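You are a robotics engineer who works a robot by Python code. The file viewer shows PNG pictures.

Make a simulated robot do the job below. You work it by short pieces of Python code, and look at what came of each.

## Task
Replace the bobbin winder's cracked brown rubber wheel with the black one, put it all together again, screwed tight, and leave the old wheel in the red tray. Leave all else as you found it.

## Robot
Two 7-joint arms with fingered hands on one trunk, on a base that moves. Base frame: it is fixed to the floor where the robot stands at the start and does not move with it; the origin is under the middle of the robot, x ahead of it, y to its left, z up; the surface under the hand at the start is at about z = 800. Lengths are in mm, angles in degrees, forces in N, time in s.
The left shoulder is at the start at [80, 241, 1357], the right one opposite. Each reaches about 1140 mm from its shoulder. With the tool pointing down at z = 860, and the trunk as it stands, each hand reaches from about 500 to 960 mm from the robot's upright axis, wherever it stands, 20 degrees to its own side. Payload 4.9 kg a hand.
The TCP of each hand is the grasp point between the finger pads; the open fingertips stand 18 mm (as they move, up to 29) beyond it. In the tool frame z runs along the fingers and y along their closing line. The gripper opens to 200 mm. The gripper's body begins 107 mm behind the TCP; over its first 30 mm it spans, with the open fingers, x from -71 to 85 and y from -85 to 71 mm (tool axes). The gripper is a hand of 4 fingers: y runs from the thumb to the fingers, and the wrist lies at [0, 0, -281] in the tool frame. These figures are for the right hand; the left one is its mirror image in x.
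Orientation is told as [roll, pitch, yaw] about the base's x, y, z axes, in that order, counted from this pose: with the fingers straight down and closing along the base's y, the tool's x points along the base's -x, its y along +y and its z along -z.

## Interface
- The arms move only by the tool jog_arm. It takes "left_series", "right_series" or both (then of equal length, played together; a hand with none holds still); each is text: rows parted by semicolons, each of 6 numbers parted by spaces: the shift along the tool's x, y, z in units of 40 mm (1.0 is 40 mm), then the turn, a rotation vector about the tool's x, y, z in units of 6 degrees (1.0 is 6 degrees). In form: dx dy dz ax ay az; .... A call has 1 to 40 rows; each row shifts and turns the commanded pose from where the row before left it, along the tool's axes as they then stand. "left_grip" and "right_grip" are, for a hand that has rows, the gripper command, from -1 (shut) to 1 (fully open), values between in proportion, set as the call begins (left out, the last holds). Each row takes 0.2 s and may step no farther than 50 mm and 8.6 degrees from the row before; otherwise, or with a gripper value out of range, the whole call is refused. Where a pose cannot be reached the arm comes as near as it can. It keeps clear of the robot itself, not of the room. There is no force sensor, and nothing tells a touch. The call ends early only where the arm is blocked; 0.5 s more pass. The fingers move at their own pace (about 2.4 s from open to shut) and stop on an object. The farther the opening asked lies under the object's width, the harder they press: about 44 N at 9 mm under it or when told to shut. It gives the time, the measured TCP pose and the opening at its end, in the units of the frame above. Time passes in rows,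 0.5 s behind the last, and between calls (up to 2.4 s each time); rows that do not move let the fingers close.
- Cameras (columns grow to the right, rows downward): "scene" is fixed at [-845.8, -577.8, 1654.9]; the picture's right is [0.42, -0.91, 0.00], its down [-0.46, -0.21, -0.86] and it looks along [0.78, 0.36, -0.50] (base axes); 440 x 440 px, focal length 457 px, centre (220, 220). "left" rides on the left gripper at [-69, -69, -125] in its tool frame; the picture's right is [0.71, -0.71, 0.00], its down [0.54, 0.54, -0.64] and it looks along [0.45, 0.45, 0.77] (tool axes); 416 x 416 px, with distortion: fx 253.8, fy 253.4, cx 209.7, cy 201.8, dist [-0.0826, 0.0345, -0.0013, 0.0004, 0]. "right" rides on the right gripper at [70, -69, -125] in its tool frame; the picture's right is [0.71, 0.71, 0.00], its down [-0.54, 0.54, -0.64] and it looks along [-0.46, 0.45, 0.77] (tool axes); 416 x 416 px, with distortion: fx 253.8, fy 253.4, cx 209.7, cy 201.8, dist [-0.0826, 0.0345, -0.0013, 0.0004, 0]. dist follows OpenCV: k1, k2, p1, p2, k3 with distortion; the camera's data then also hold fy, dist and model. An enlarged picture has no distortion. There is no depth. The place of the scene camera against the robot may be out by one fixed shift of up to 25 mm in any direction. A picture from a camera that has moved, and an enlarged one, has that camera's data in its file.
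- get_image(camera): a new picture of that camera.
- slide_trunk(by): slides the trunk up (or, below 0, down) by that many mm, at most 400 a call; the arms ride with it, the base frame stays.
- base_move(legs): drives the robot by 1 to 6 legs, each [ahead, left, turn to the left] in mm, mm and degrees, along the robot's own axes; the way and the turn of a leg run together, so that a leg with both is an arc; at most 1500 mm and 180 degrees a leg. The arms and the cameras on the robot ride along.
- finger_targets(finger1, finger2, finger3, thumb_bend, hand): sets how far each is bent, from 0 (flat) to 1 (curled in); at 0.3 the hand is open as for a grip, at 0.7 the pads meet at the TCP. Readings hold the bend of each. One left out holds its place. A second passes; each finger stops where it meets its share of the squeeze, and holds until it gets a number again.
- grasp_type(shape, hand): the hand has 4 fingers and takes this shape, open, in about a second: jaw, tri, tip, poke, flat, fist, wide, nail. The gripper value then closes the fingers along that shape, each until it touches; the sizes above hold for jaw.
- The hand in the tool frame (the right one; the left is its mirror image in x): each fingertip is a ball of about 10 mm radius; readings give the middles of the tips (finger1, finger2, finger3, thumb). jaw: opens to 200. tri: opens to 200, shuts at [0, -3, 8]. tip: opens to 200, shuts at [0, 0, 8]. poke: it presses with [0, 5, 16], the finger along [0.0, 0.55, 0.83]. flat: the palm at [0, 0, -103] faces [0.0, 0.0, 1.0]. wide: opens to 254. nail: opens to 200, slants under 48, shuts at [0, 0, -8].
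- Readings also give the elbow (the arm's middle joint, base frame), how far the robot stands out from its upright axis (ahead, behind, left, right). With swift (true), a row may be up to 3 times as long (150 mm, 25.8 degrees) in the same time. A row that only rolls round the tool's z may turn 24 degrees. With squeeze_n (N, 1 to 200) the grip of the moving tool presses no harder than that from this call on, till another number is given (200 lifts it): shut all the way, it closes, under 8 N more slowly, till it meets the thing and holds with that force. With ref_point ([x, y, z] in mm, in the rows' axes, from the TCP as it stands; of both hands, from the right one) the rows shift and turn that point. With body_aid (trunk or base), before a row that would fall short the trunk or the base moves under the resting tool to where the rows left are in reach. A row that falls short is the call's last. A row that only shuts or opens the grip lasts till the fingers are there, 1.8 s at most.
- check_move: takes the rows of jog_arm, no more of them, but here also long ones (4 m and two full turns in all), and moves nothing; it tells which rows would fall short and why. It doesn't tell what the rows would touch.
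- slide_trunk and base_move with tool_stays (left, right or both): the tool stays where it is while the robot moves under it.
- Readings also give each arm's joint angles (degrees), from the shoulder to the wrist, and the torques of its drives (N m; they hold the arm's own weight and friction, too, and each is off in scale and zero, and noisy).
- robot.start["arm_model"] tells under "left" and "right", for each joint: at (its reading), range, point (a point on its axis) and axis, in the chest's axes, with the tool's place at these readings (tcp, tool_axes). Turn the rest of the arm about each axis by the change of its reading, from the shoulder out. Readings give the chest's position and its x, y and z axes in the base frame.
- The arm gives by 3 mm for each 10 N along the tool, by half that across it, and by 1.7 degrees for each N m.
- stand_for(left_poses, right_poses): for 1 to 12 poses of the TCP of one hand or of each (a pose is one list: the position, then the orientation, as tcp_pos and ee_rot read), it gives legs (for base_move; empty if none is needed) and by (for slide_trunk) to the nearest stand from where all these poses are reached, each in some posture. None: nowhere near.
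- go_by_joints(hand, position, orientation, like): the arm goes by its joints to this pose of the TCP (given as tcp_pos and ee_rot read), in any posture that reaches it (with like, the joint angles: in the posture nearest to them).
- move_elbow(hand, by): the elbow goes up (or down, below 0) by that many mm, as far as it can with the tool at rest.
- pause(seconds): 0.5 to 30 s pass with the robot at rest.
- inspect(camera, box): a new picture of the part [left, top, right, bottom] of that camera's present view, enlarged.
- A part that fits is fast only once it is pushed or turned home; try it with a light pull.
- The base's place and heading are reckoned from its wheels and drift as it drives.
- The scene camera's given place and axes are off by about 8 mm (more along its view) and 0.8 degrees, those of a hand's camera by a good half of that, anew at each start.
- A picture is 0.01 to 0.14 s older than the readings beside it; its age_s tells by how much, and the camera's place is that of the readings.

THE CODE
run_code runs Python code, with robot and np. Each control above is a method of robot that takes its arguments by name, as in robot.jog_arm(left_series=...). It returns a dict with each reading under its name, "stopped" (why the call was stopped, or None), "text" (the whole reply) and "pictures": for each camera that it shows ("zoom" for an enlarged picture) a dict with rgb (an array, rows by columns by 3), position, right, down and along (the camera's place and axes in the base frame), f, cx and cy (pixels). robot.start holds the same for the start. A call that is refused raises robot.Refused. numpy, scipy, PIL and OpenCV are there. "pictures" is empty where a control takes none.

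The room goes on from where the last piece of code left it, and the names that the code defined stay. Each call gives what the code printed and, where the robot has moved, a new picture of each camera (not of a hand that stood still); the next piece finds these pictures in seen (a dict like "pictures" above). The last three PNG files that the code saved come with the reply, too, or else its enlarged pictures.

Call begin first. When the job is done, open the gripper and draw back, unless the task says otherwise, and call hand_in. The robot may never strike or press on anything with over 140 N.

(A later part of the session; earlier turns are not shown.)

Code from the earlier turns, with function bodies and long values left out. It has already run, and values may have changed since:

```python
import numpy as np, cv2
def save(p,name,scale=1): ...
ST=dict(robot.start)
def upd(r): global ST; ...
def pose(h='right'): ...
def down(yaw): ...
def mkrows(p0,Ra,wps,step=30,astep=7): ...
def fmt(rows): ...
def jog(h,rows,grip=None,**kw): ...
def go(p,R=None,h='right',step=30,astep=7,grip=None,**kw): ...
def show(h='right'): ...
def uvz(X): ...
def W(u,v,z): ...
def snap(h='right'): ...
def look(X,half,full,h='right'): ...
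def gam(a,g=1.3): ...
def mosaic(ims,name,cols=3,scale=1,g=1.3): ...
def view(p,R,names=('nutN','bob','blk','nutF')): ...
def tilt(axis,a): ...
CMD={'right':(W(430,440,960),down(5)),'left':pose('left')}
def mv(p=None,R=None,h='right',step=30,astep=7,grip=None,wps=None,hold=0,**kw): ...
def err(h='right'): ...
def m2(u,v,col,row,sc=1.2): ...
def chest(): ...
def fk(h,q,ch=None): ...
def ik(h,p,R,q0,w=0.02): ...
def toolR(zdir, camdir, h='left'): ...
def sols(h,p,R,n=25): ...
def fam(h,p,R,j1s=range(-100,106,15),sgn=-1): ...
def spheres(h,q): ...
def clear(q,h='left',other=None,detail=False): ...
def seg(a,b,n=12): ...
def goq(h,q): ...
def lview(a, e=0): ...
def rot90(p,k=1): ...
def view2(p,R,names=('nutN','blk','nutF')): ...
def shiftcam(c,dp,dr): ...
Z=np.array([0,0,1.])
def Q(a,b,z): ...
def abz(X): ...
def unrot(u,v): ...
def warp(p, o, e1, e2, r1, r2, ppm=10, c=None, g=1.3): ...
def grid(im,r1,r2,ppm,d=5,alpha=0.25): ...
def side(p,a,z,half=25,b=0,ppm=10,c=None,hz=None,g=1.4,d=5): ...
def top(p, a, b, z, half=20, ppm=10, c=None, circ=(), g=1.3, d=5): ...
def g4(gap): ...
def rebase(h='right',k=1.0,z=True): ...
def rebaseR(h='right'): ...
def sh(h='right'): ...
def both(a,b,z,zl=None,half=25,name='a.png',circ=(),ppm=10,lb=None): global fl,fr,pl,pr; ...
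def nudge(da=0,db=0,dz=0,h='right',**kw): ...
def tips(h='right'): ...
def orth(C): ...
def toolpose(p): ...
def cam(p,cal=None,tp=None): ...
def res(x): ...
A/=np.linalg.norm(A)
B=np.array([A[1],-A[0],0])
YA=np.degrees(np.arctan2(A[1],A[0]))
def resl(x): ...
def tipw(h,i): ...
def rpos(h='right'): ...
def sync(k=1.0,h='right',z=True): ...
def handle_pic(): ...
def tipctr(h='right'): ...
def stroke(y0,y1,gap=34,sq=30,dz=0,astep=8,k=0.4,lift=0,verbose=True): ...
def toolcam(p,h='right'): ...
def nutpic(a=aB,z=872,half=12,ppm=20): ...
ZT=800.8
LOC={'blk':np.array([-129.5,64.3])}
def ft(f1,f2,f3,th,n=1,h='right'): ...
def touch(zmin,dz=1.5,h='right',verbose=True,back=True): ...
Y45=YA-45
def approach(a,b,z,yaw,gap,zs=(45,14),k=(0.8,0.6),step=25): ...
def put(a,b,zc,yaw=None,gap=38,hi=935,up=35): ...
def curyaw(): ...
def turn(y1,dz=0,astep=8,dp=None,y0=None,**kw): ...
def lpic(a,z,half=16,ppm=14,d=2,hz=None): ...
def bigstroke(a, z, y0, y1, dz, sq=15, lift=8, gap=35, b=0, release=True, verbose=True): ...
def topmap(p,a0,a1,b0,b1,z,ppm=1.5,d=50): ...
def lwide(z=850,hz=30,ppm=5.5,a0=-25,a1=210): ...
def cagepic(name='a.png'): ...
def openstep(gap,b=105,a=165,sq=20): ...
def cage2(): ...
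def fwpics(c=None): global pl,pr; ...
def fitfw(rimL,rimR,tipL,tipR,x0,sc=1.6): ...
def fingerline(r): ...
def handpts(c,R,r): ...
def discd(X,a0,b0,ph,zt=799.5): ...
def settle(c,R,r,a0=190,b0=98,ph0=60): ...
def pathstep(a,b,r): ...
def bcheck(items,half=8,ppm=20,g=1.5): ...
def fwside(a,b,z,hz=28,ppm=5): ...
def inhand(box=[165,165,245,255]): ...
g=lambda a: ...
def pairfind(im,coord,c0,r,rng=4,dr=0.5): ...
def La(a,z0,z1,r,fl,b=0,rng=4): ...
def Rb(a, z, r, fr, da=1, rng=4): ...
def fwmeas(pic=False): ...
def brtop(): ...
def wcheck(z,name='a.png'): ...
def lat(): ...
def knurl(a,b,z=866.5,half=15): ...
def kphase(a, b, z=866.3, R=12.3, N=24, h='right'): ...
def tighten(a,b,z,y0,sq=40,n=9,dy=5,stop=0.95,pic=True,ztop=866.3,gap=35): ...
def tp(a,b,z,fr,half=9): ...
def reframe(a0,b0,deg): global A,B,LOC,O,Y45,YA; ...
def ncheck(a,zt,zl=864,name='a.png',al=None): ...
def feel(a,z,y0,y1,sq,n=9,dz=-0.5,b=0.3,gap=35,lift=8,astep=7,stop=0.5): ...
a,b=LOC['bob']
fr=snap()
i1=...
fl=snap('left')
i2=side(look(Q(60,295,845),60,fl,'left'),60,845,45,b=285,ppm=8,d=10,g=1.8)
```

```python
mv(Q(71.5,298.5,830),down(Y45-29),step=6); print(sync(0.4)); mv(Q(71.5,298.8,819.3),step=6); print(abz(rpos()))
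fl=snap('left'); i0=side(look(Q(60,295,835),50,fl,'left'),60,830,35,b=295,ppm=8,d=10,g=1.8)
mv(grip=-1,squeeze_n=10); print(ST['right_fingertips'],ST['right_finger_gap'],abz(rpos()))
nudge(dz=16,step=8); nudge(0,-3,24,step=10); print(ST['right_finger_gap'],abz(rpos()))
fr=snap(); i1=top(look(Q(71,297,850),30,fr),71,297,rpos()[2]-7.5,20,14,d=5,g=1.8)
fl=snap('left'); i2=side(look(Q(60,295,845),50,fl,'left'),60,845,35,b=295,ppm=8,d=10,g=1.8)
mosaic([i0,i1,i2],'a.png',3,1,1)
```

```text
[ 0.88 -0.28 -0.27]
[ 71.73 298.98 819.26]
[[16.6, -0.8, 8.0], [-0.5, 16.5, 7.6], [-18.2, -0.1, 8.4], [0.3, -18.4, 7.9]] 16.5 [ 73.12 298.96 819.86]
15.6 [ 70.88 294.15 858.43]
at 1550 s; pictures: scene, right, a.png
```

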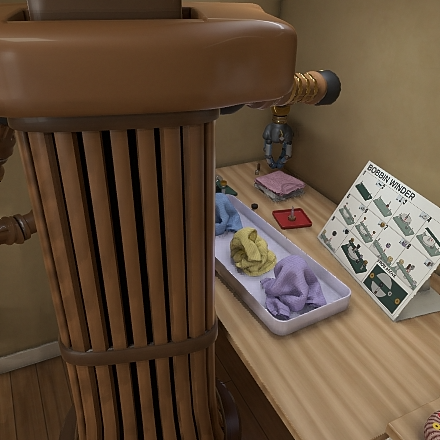

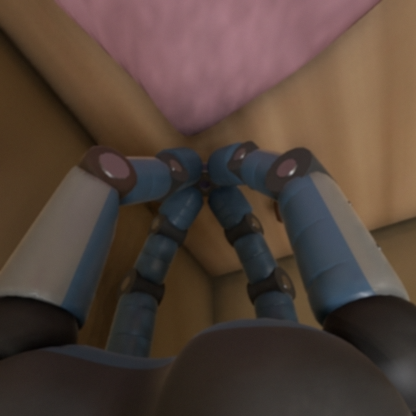

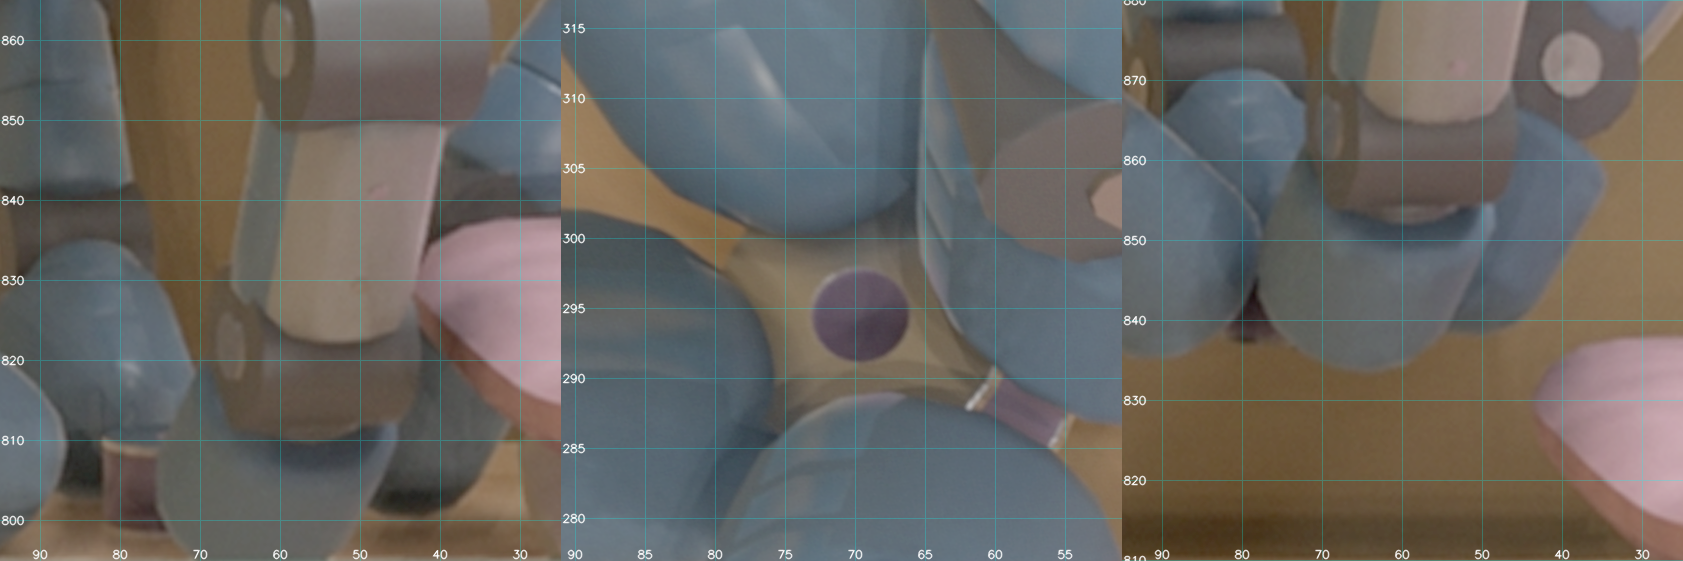

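```python
mv(wps=[(Q(80,280,885),None),(Q(85,120,895),down(Y45)),(Q(60,40,905),None),(Q(51.7,0,905),None)],step=16); print(sync(0.8),ST['right_finger_gap'])
mv(Q(51.7,0,891),step=8); print(sync(0.5),ST['right_finger_gap'])
def bobcheck(zl=872,name='a.png'):
    fr=snap(); zt=rpos()[2]-8; print(abz(rpos()),abz(CMD['right'][0]),ST['right_finger_gap'])
    i1=top(look(Q(47,0,zt),22,fr),47,0,zt,18,13,d=2,g=1.7)
    i2=top(look(Q(0,0,866),22,fr),0,0,866.3,18,13,d=2,g=1.5)
    i3=top(look(Q(105,0,849),24,fr),105,0,848.2,18,13,d=2,g=1.8)
    mosaic([i1,i2,i3,lpic(53,zl,16,15)],name,4,1,1)
bobcheck()
```

```text
[ 0.1   0.23 -0.87] 0.0
[-1.58 -0.13  0.67] 0.0
[ 50.12  -0.13 891.67] [ 50.91  -0.06 891.34] 0.0
at 1556 s; pictures: scene, right, a.png
```

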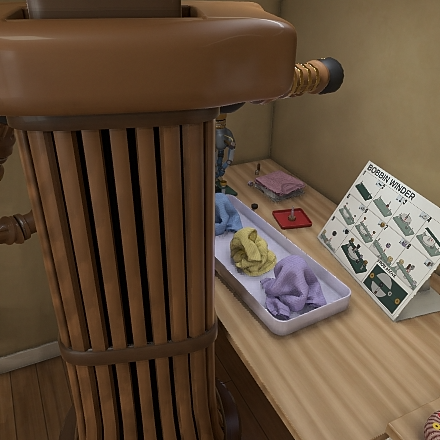

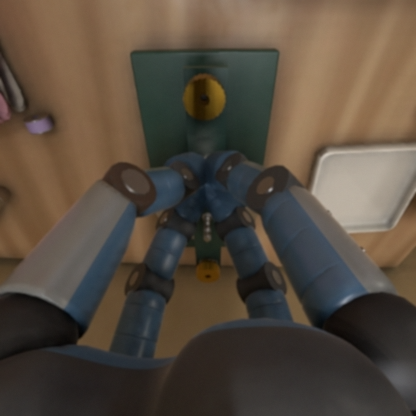

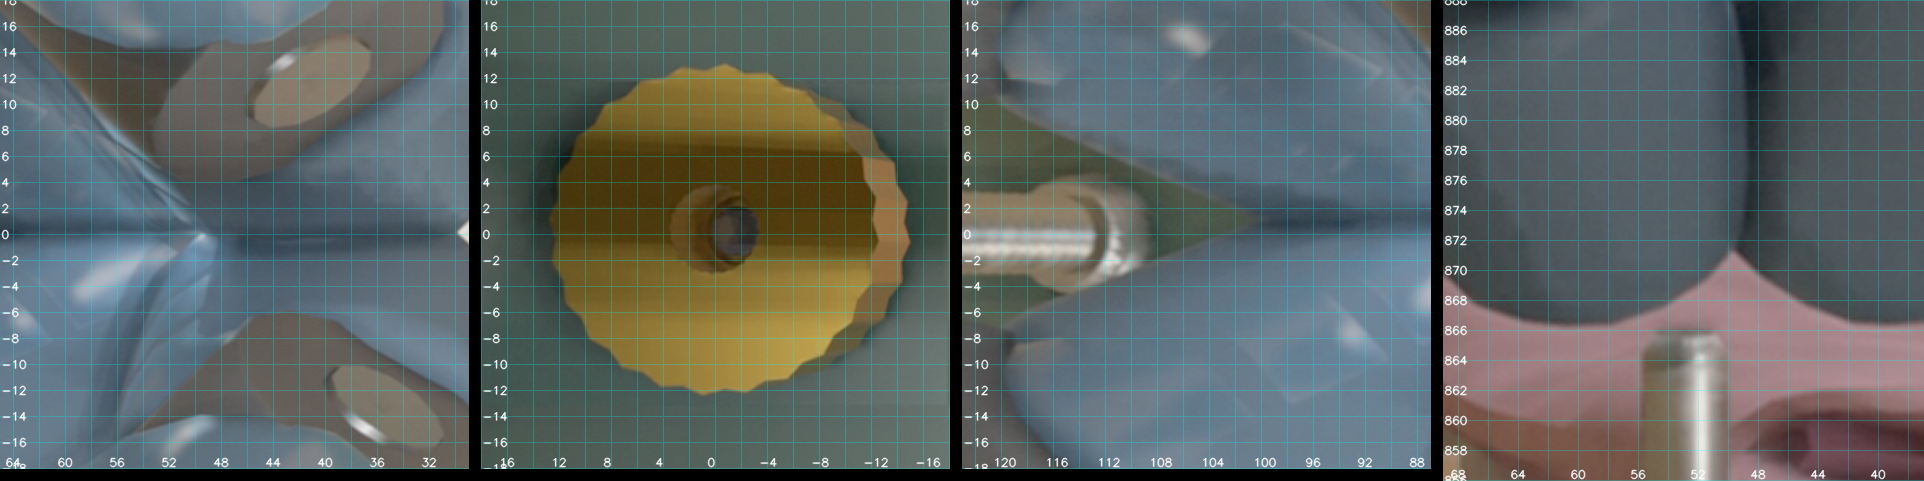

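```python
nudge(dz=35,step=15); mv(Q(70,120,935),grip=g4(110),step=20); mv(grip=g4(110)); sync(0.8)
fr=snap(); i1=top(fr,50,150,ZT+8,90,4,d=10,g=1.5)
fl=snap('left'); i2=side(look(Q(30,150,820),70,fl,'left'),30,830,60,b=150,ppm=6,d=10,g=1.6)
mosaic([i1,i2],'a.png',2,1,1); save(fr,'c.png',2)
```

```text
at 1559 s; pictures: scene, right, a.png, c.png
```

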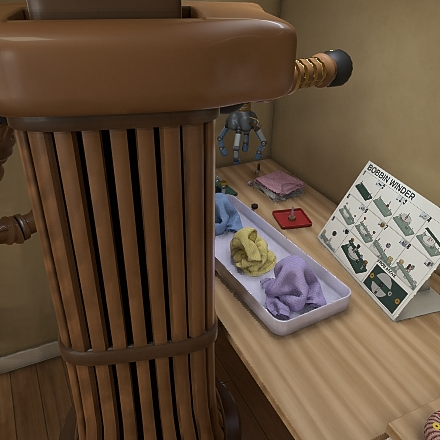

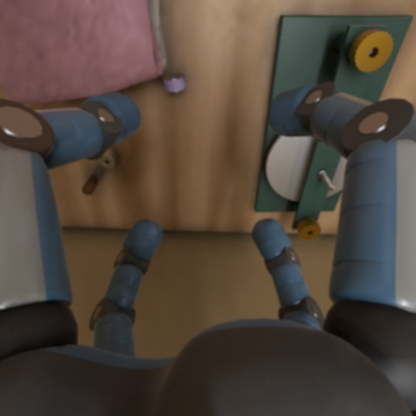

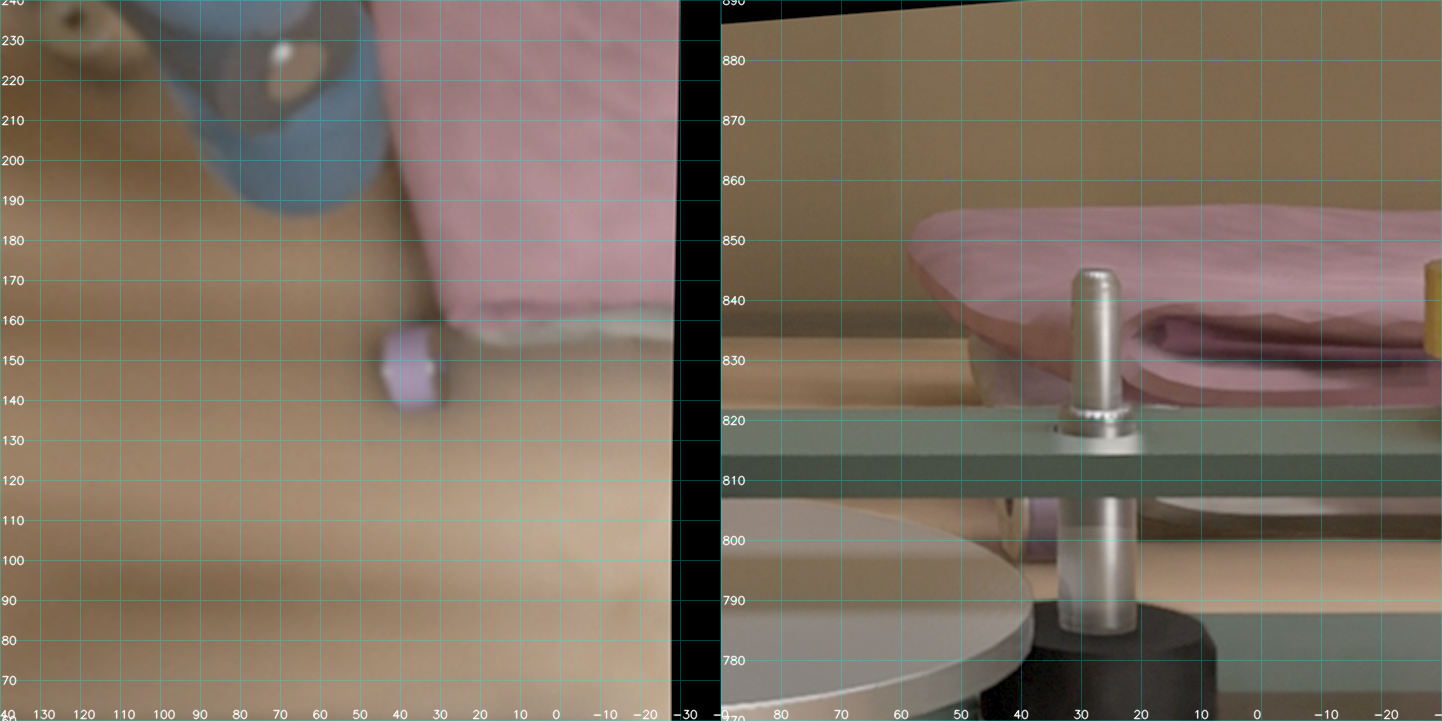

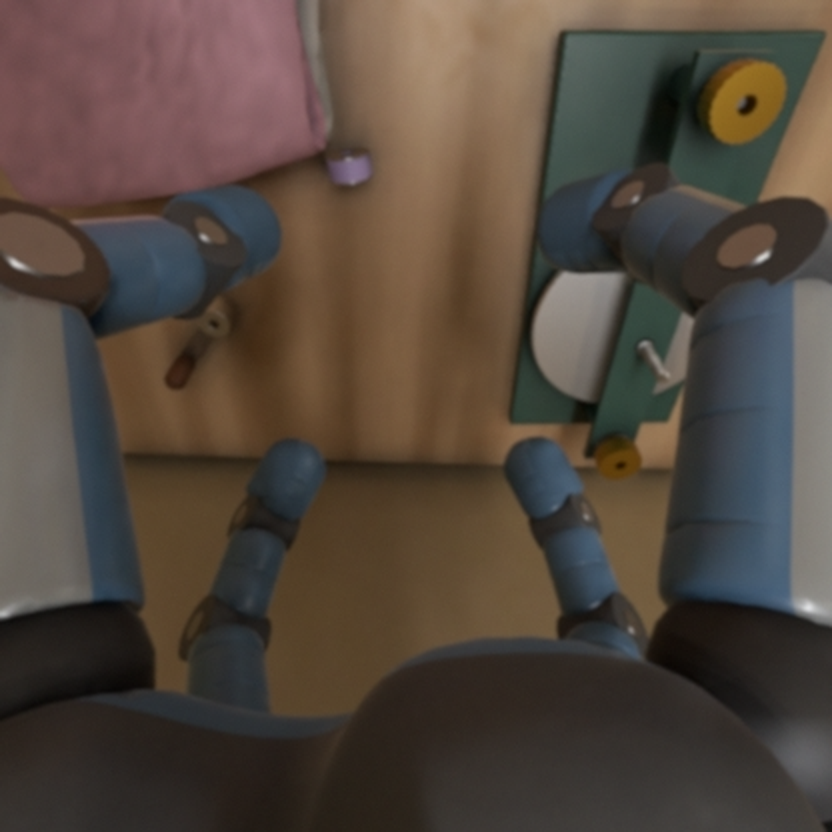

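```python
mv(Q(85,150,900),down(Y45),grip=g4(80),step=15); mv(grip=g4(80)); sync(0.8)
fr=snap(); i1=top(look(Q(33,150,811),32,fr),33,150,811,26,12,d=5,g=1.5)
mv(Q(95,150,900),down(YA-7),step=15); fr=snap(); i2=top(look(Q(33,150,811),32,fr),33,150,811,26,12,d=5,g=1.5)
mv(Q(95,150,900),down(Y45-45),step=15); fr=snap(); i3=top(look(Q(33,150,811),32,fr),33,150,811,26,12,d=5,g=1.5)
mosaic([i1,i2,i3],'a.png',3,1,1); print(abz(fr['position']))
```

```text
[  27.01   81.46 1025.7 ]
at 1565 s; pictures: scene, right, a.png
```

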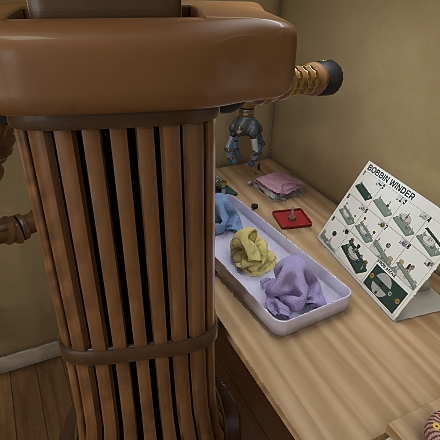

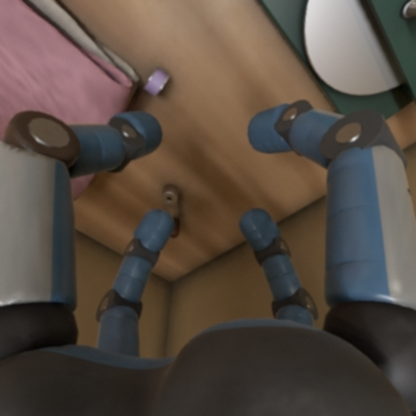

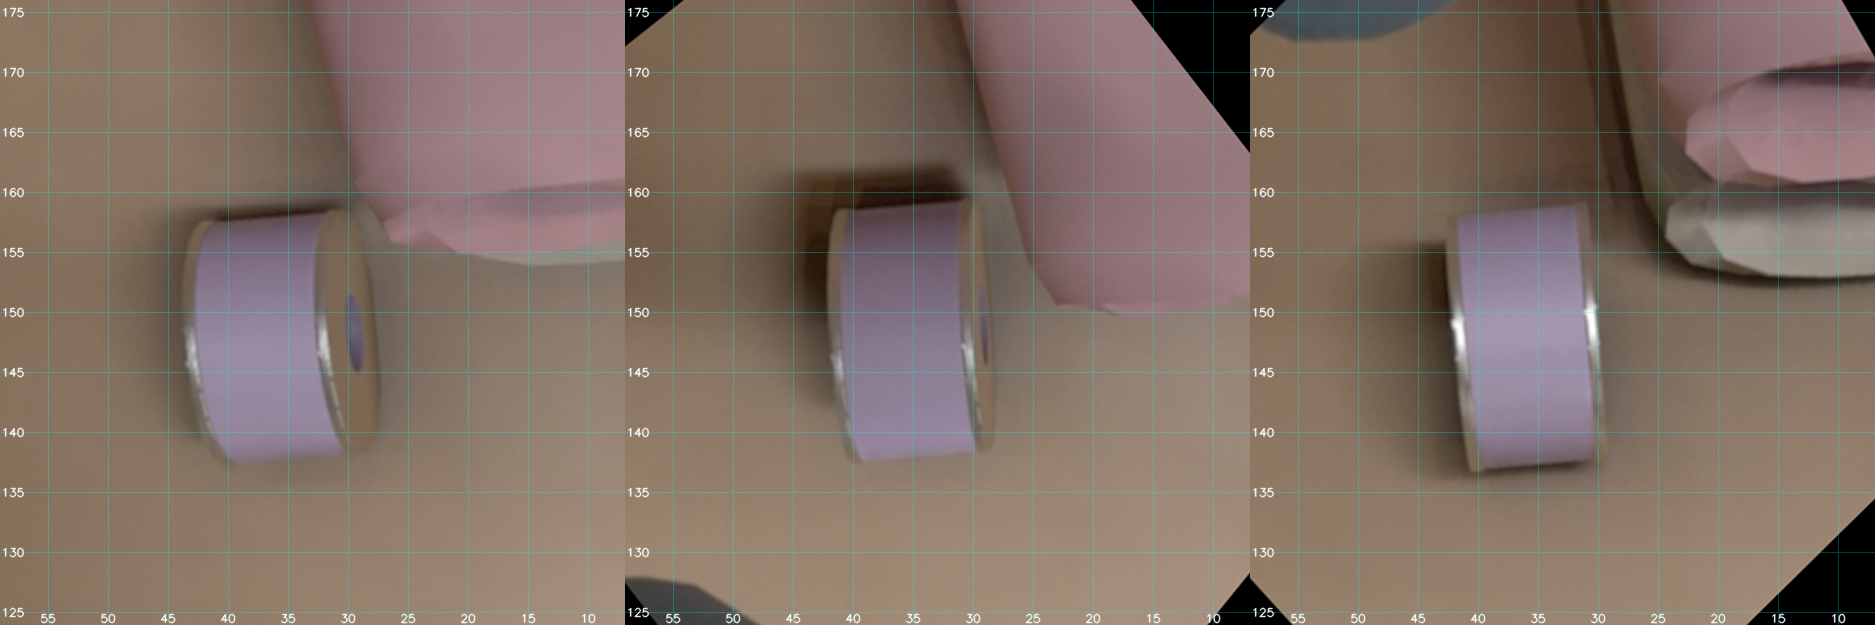

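```python
mv(Q(64,155,880),down(YA-10),step=15); print(sync(0.8)); off=tipw('right',0)-abz(pose()[0]); print(off,[tipw('right',i) for i in range(4)])
tgt=np.array([14.5,146.3,821.0])-off; print(tgt)
mv(Q(tgt[0],tgt[1]-1.5,850),step=12); print(sync(0.7)); mv(Q(*tgt),step=8); print(sync(0),[tipw('right',i) for i in range(4)])
fr=snap(); i1=top(look(Q(33,150,815),40,fr),33,150,815,32,10,d=5,g=1.5); save(i1,'a.png'); save(fr,'c.png',2)
```

```text
[ 1.81  1.22 -1.61]
[-48.74  -8.07  -8.2 ] [array([ 17.14, 148.57, 870.1 ]), array([ 73.61, 108.64, 870.18]), array([115.31, 166.02, 870.1 ]), array([ 57.23, 204.75, 870.21])]
[ 63.24 154.37 829.2 ]
[0.89 0.84 0.55]
[-1.57 -2.22 -0.11] [array([ 12.65, 144.37, 821.69]), array([ 69.25, 104.64, 821.69]), array([110.75, 162.17, 821.51]), array([ 52.54, 200.7 , 821.72])]
at 1570 s; pictures: scene, right, a.png, c.png
```

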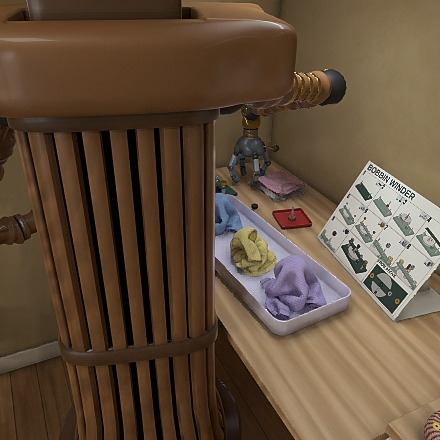

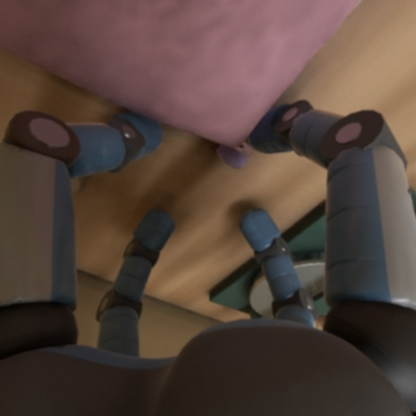

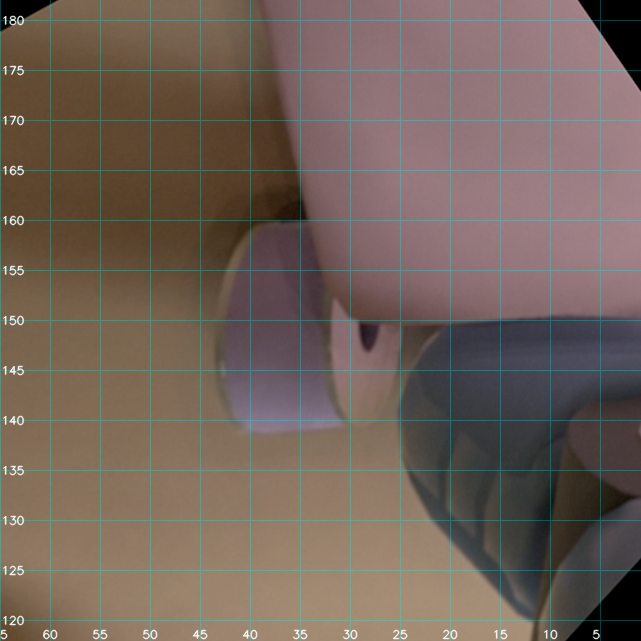

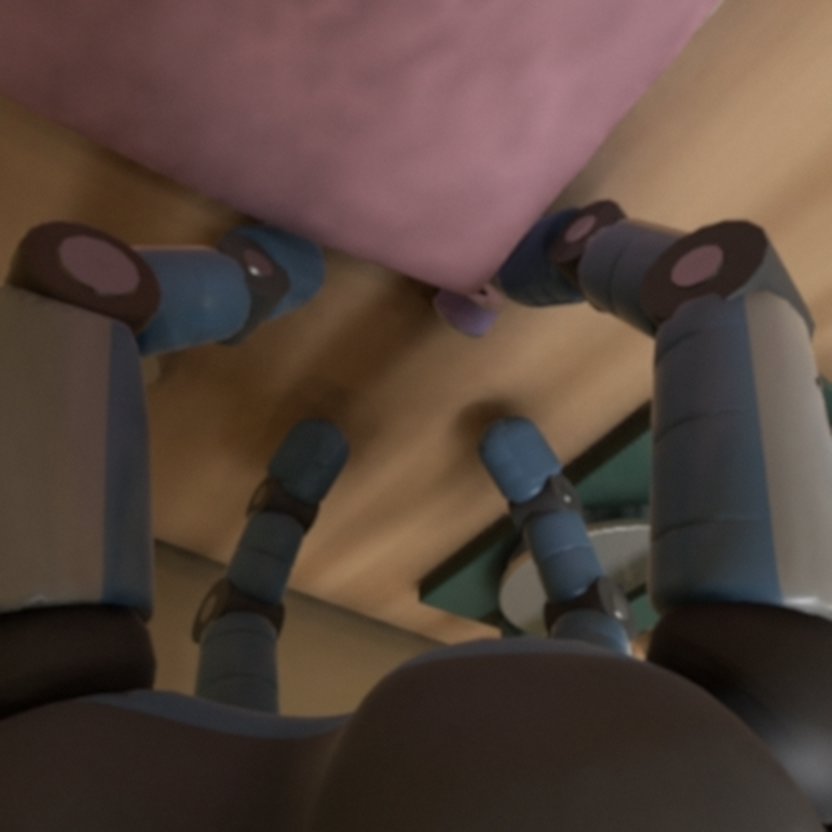

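```python
nudge(5.5,2.6,-1.3,step=3); print(tipw('right',0))
p=CMD['right'][0].copy()
mv(wps=[(p+A*3,None),(p+A*9+Z*2+B*0.3,None),(p+A*18+Z*3+B*0.3,None)],step=2); print(tipw('right',0))
nudge(0,0,30,step=10); turn(Y45); nudge(0,0,30,step=15)
fr=snap(); i1=top(look(Q(50,150,811),45,fr),50,150,811.8,40,10,d=5,g=1.5); save(i1,'a.png'); save(fr,'c.png',2)
```

```text
[ 16.76 146.99 819.89]
[ 34.7  148.09 821.59]
at 1578 s; pictures: scene, right, a.png, c.png
```

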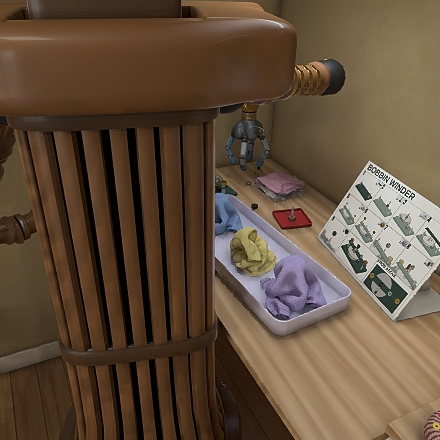

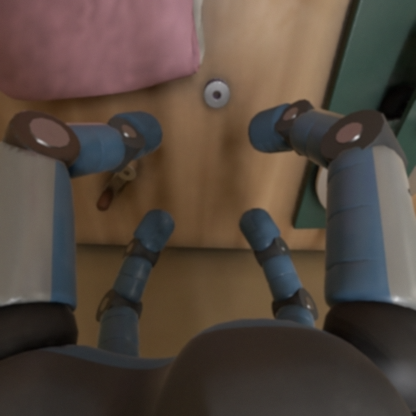

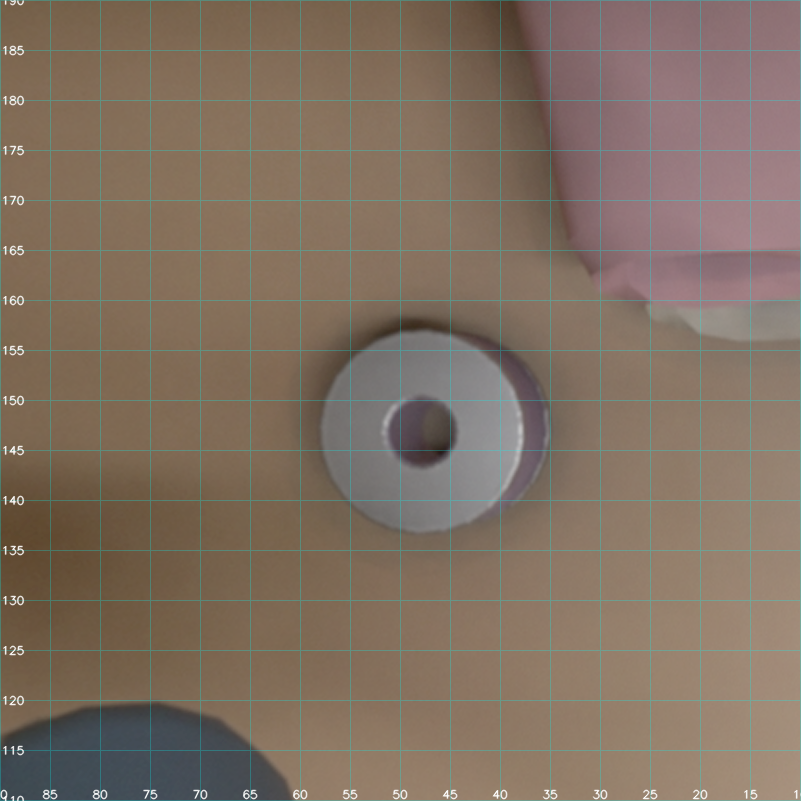

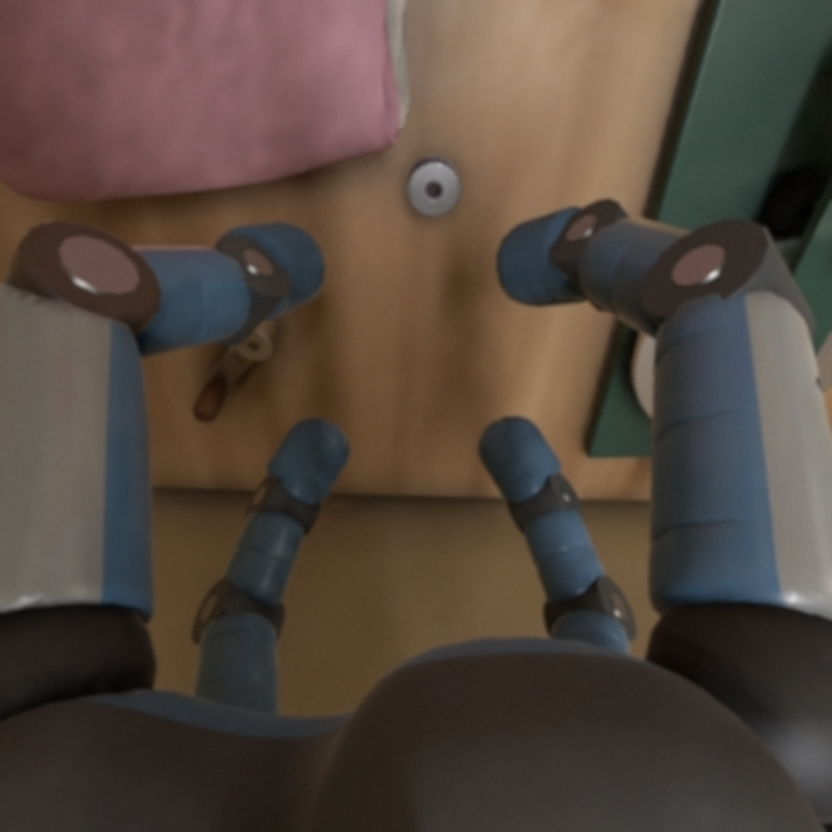

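```python
approach(48.2,146.0,820.5,YA-5,31)
z=touch(816.5,dz=1.0); print(abz(rpos()),abz(CMD['right'][0]))
mv(grip=-1,squeeze_n=8); print(ST['right_fingertips'],ST['right_finger_gap'],abz(rpos()))
nudge(dz=1.5); z0=CMD['right'][0][2]
mv(Q(75,112,z0),step=8); print(ST['right_finger_gap'],abz(rpos()))
fr=snap(); i1=top(look(Q(75,112,811),30,fr),75,112,811.8,20,12,d=5,g=1.7); save(i1,'a.png')
```

```text
approach [-0.74 -1.29 -0.95] [ 0.83 -0.71  0.83] [-1.45  0.34 -0.44]
contact at 819.0 [(np.float64(820.5), np.float64(820.1)), (np.float64(819.5), np.float64(819.2)), (np.float64(818.5), np.float64(819.1)), (np.float64(817.5), np.float64(819.0)), (np.float64(816.5), np.float64(819.0))]
[ 47.03 146.33 818.9 ] [ 48.2  146.   817.95]
[[18.9, 0.5, 7.6], [-0.4, 19.2, 8.0], [-19.2, 0.1, 8.4], [0.1, -18.0, 7.0]] 16.6 [ 46.67 146.08 819.56]
16.8 [ 73.34 112.22 820.15]
at 1586 s; pictures: scene, right, a.png
```

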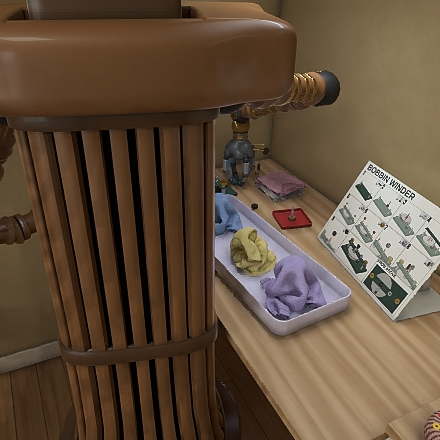

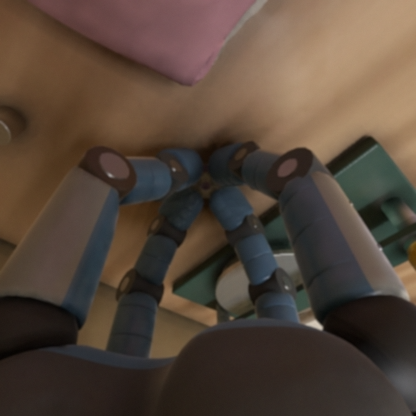

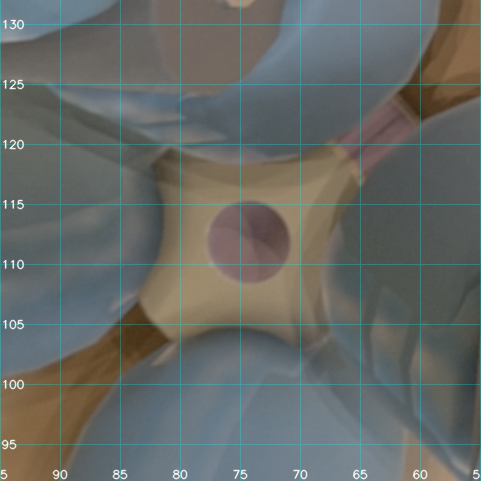

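```python
nudge(dz=-1.0); mv(grip=g4(32)); nudge(dz=25,step=8); mv(Q(74,112,905),down(YA),step=15)
upd(robot.grasp_type(shape='nail',hand='right')); print(ST['right_fingertips'],ST['right_finger_gap'])
mv(grip=g4(31)); mv(grip=g4(31)); print(ST['right_fingertips'],ST['right_finger_gap'],sync(0.8))
fr=snap(); i1=top(look(Q(74,112,811),30,fr),74,112,811.8,25,10,d=5,g=1.7,circ=[(74.3,112,10.25)])
fl=snap('left'); i2=side(look(Q(74,112,915),60,fl,'left'),74,915,50,b=112,ppm=5,d=10,g=1.7)
mosaic([i1,i2],'a.png',2,1,1); save(fr,'c.png',2)
```

```text
[[135.6, 0.6, -4.3], [0.3, 103.5, 10.6], [-135.5, 0.2, -5.5], [-0.2, -105.5, 10.5]] 189.1
[[146.0, 0.0, -12.6], [0.2, 24.8, -8.3], [-143.7, 0.2, -11.4], [-0.5, -24.9, -7.6]] 30.3 [-0.41  0.3  -1.29]
at 1596 s; pictures: scene, right, a.png, c.png
```

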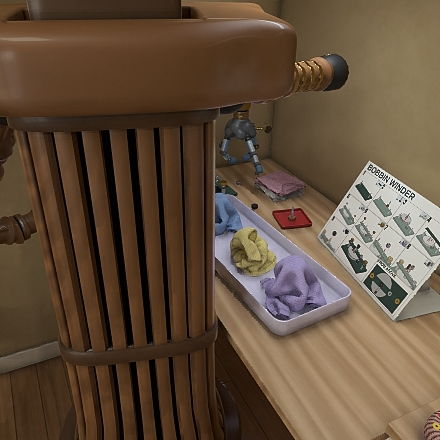

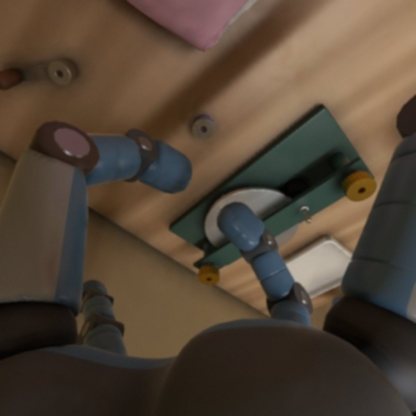

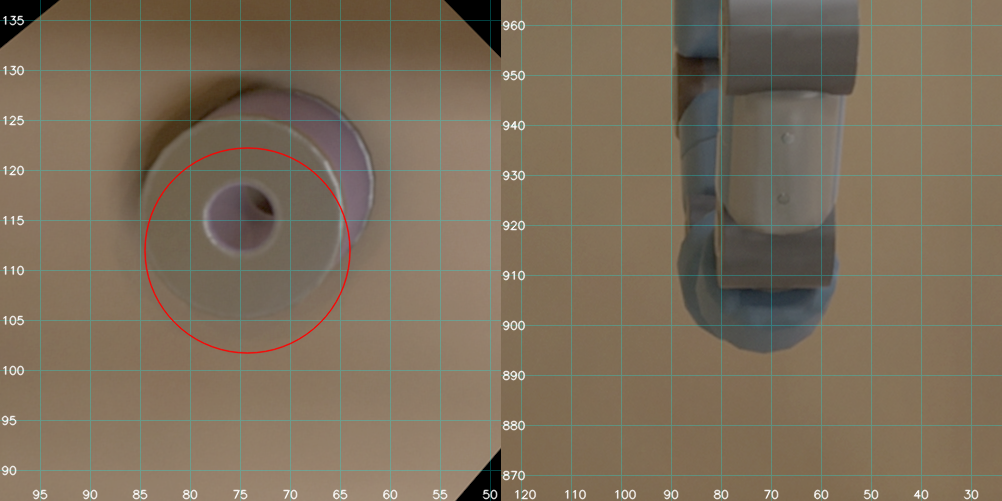

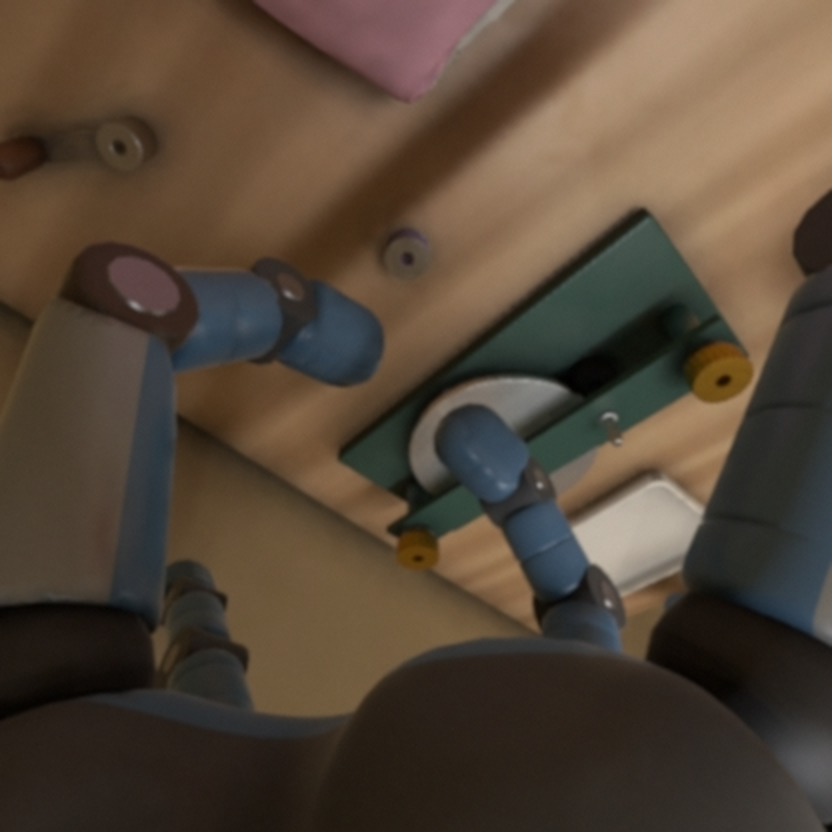

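```python
mv(Q(74.6,115.2,850),step=15); print(sync(0.8)); mv(Q(74.6,115.2,822),step=10); print(sync(0.6)); mv(Q(74.6,115.2,808),step=5); print(sync(0.4))
fr=snap(); i0=top(look(Q(74,115,811),30,fr),74,115,811.8,25,10,d=5,g=1.7,circ=[(*tipw('right',i)[:2],10) for i in (1,3)])
z=touch(798,dz=1.2); print(abz(rpos()),abz(CMD['right'][0]),[tipw('right',i) for i in range(4)])
fr=snap(); i1=top(look(Q(74,115,811),30,fr),74,115,811.8,25,10,d=5,g=1.7,circ=[(*tipw('right',i)[:2],10) for i in (1,3)])
mosaic([i0,i1],'a.png',2,1,1)
```

```text
[-0.65  0.54  0.24]
[-0.33 -1.22 -0.26]
[ 1.64  0.68 -0.12]
no contact [(np.float64(802.0), np.float64(802.1)), (np.float64(800.8), np.float64(801.8)), (np.float64(799.6), np.float64(801.5)), (np.float64(798.4), np.float64(800.1)), (np.float64(798.0), np.float64(800.1))]
[ 74.53 116.17 800.08] [ 75.26 115.47 798.  ] [array([-70.95, 115.84, 813.  ]), array([ 75.13,  91.45, 808.99]), array([220.95, 116.89, 814.3 ]), array([ 75.48, 141.15, 807.91])]
at 1604 s; pictures: scene, right, a.png
```

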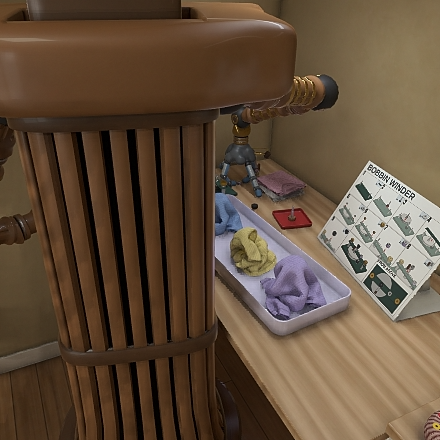

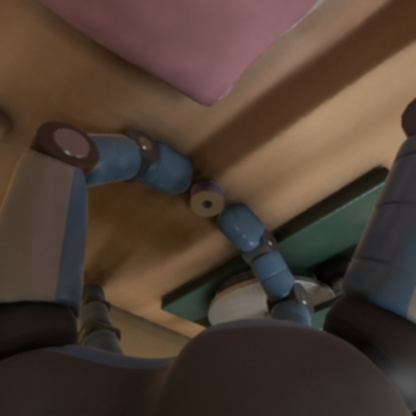

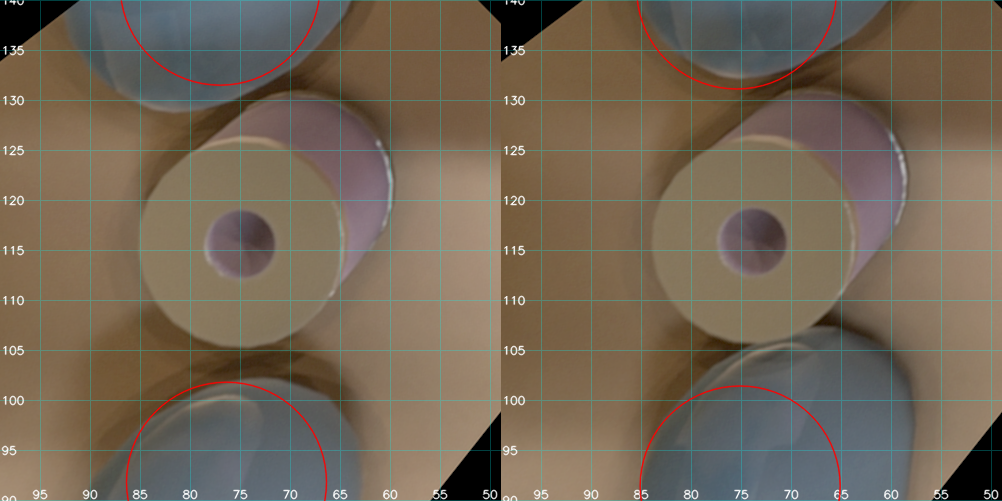

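```python
nudge(0,0,4.0); nudge(-1.8,-0.3,0); nudge(0,0,-2.7); print(abz(rpos()))
fr=snap(); i0=top(look(Q(74,115,811),30,fr),74,115,811.8,25,10,d=5,g=1.7,circ=[(*tipw('right',i)[:2],10) for i in (1,3)])
mv(grip=-1,squeeze_n=6); print(ST['right_fingertips'],ST['right_finger_gap'],abz(rpos()))
fr=snap(); i1=top(look(Q(74,115,811),30,fr),74,115,811.8,25,10,d=5,g=1.7,circ=[(*tipw('right',i)[:2],10) for i in (1,3)])
nudge(dz=9,step=5); print(ST['right_fingertips'],ST['right_finger_gap'],abz(rpos()))
def inhand(dz=10.8):
    fr=snap(); p=abz(rpos()); return top(look(Q(p[0],p[1],p[2]+dz),30,fr),p[0],p[1],p[2]+dz,25,10,d=5,g=1.7,circ=[(p[0],p[1],10.25),(p[0],p[1],3.5)])
i2=inhand()
upd(robot.pause(seconds=10)); print(ST['right_fingertips'],ST['right_finger_gap']); i3=inhand()
mosaic([i0,i1,i2,i3],'a.png',4,1,1)
```

```text
[ 73.22 116.76 802.17]
[[146.0, 0.0, -12.6], [0.2, 19.6, -8.2], [-145.9, -0.3, -13.1], [-0.4, -17.7, -8.2]] 14.8 [ 73.68 114.8  801.21]
[[127.1, 0.3, -0.4], [0.0, 18.5, -9.4], [-127.9, -0.4, 1.2], [-0.1, -17.5, -8.7]] 17.1 [ 72.65 115.79 808.84]
[[121.2, -0.1, 3.8], [0.0, 18.5, -9.4], [-121.0, -0.2, 4.5], [-0.2, -15.7, -8.8]] 17.1
at 1617 s; pictures: scene, right
```

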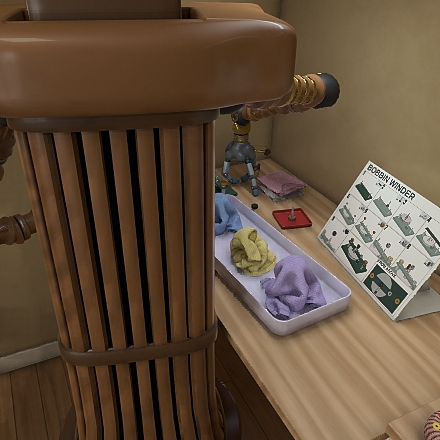

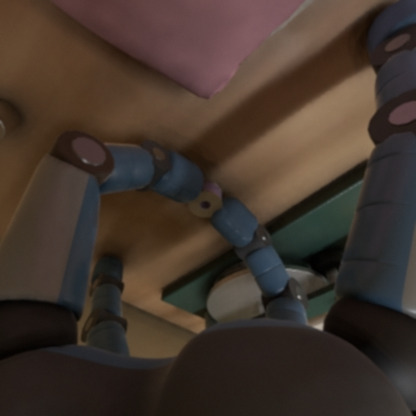

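```python
print(abz(rpos()),abz(CMD['right'][0]),ST['right_ee_rot'],[tipw('right',i) for i in range(4)])
mosaic([i0,i1,i2,i3,inhand()],'d.png',5,1,1)
```

```text
[ 72.83 115.56 811.36] [ 73.46 115.17 808.3 ] [0.1, 0.0, 54.1] [array([-48.31, 116.25, 808.  ]), array([ 72.91,  97.81, 821.23]), array([193.89, 116.63, 807.3 ]), array([ 73.07, 132.01, 820.57])]
at 1617 s; pictures: none, as the robot has not moved
```

View d.png

```text
The path d.png is not an absolute path, it should start with `/`. Maybe you meant /d.png?
```

```python
import os,time
print(os.getcwd(),[(f,os.path.getsize(f),round(time.time()-os.path.getmtime(f))) for f in os.listdir('.') if f.endswith('.png')][:20])
print(i0.shape,i1.shape,i2.shape,i3.shape)
```

```text
/workdir/runs/start0 [('a.png', 896114, 29), ('c.png', 455075, 112), ('d.png', 1113876, 10), ('b.png', 532583, 568)]
(501, 501, 3) (501, 501, 3) (501, 501, 3) (501, 501, 3)
at 1617 s; pictures: none, as the robot has not moved
```

View /workdir/runs/start0/d.png

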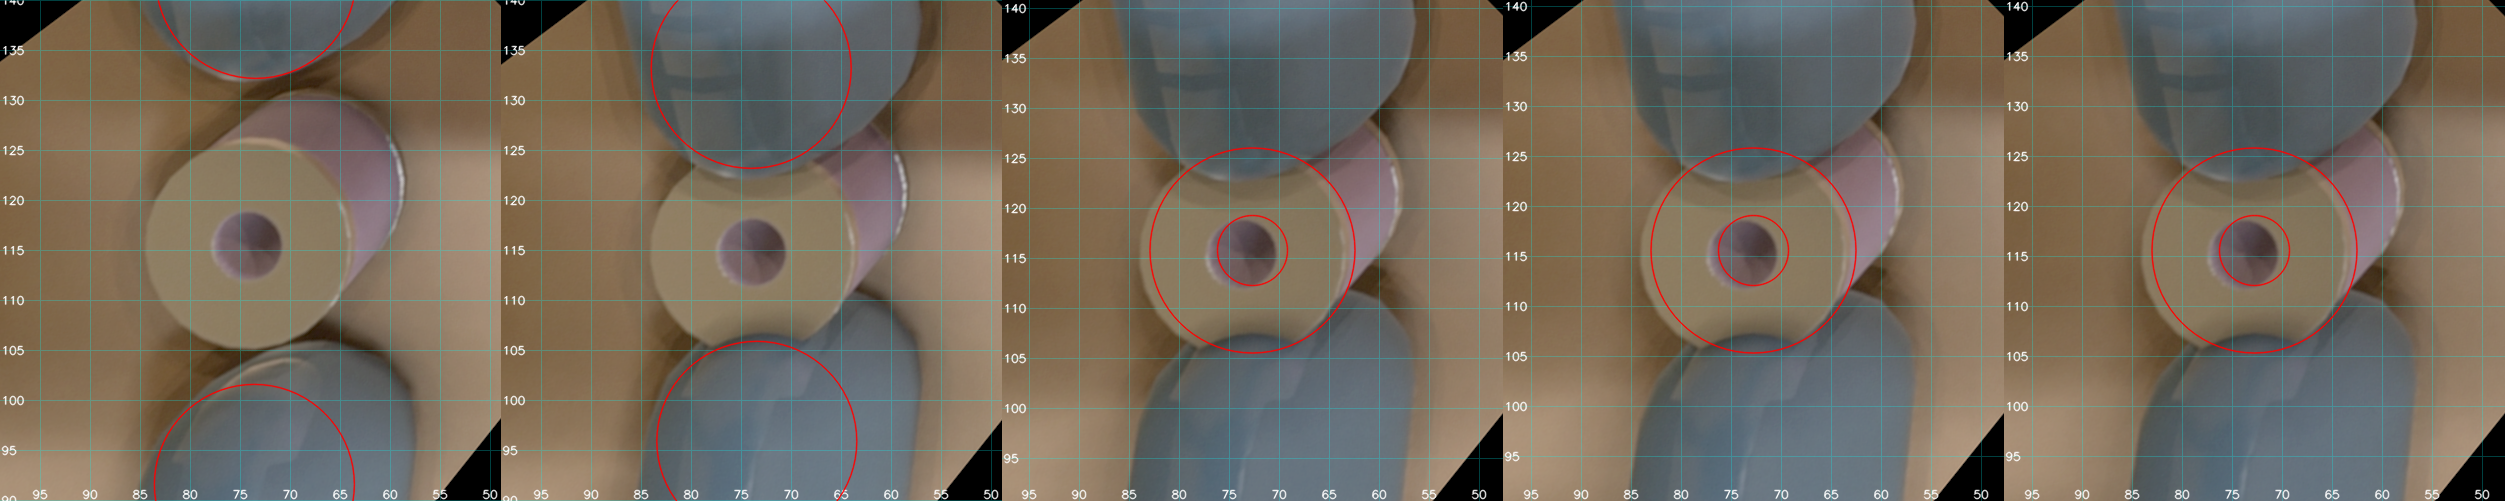

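```python
nudge(dz=16,step=8); upd(robot.pause(seconds=2)); print(ST['right_fingertips'],ST['right_finger_gap'],abz(rpos()))
save(inhand(),'a.png')
```

```text
[[115.8, 0.1, 6.8], [0.0, 18.5, -9.4], [-117.2, -1.2, 5.5], [-0.2, -15.7, -8.8]] 17.1 [ 72.84 115.31 824.24]
at 1620 s; pictures: scene, right, a.png
```

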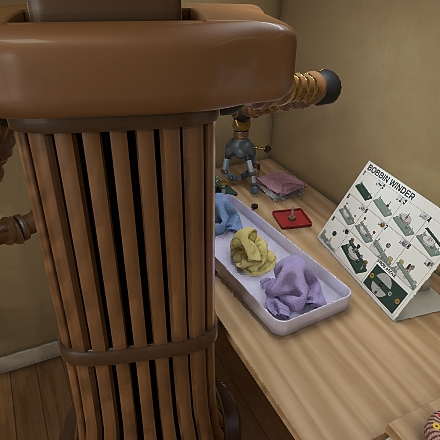

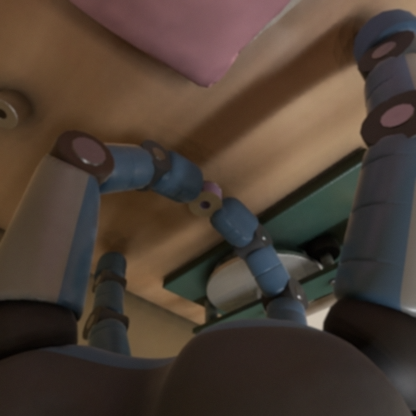

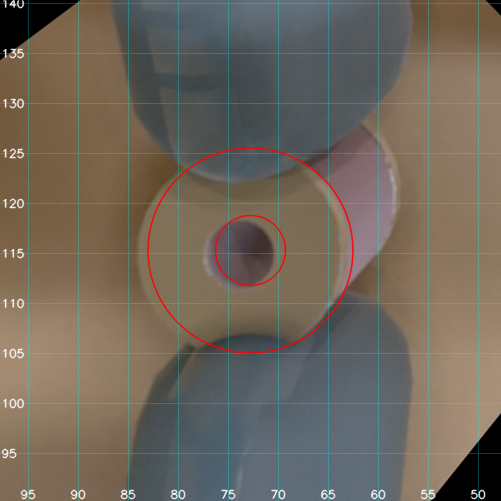

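```python
mv(Q(73,115,860),step=12); print(ST['right_finger_gap'])
mv(Q(73,105,905),step=15); mv(Q(51.7,0,905),down(Y45),step=15,astep=5); print(sync(0.8),ST['right_finger_gap'])
mv(Q(51.7,0,882),step=10); print(sync(0.6)); mv(Q(51.7,0,871),step=6)
def bobcheck(zl=868,name='a.png'):
    fr=snap(); zt=rpos()[2]+11; print(abz(rpos()),abz(CMD['right'][0]),ST['right_finger_gap'])
    i1=top(look(Q(47,0,zt),22,fr),47,0,zt,18,13,d=2,g=1.7)
    i2=top(look(Q(0,0,866),22,fr),0,0,866.3,18,13,d=2,g=1.5)
    i3=top(look(Q(51.7,0,849),24,fr),51.7,0,848.2,18,13,d=2,g=1.8)
    mosaic([i1,i2,i3,lpic(53,zl,16,15)],name,4,1,1)
bobcheck()
```

```text
17.1
[ 0.62 -0.12 -0.59] 17.1
[-2.21 -1.17  0.08]
[ 51.73   1.1  871.51] [ 51.7   0.  871. ] 17.1
at 1626 s; pictures: scene, right, a.png
```

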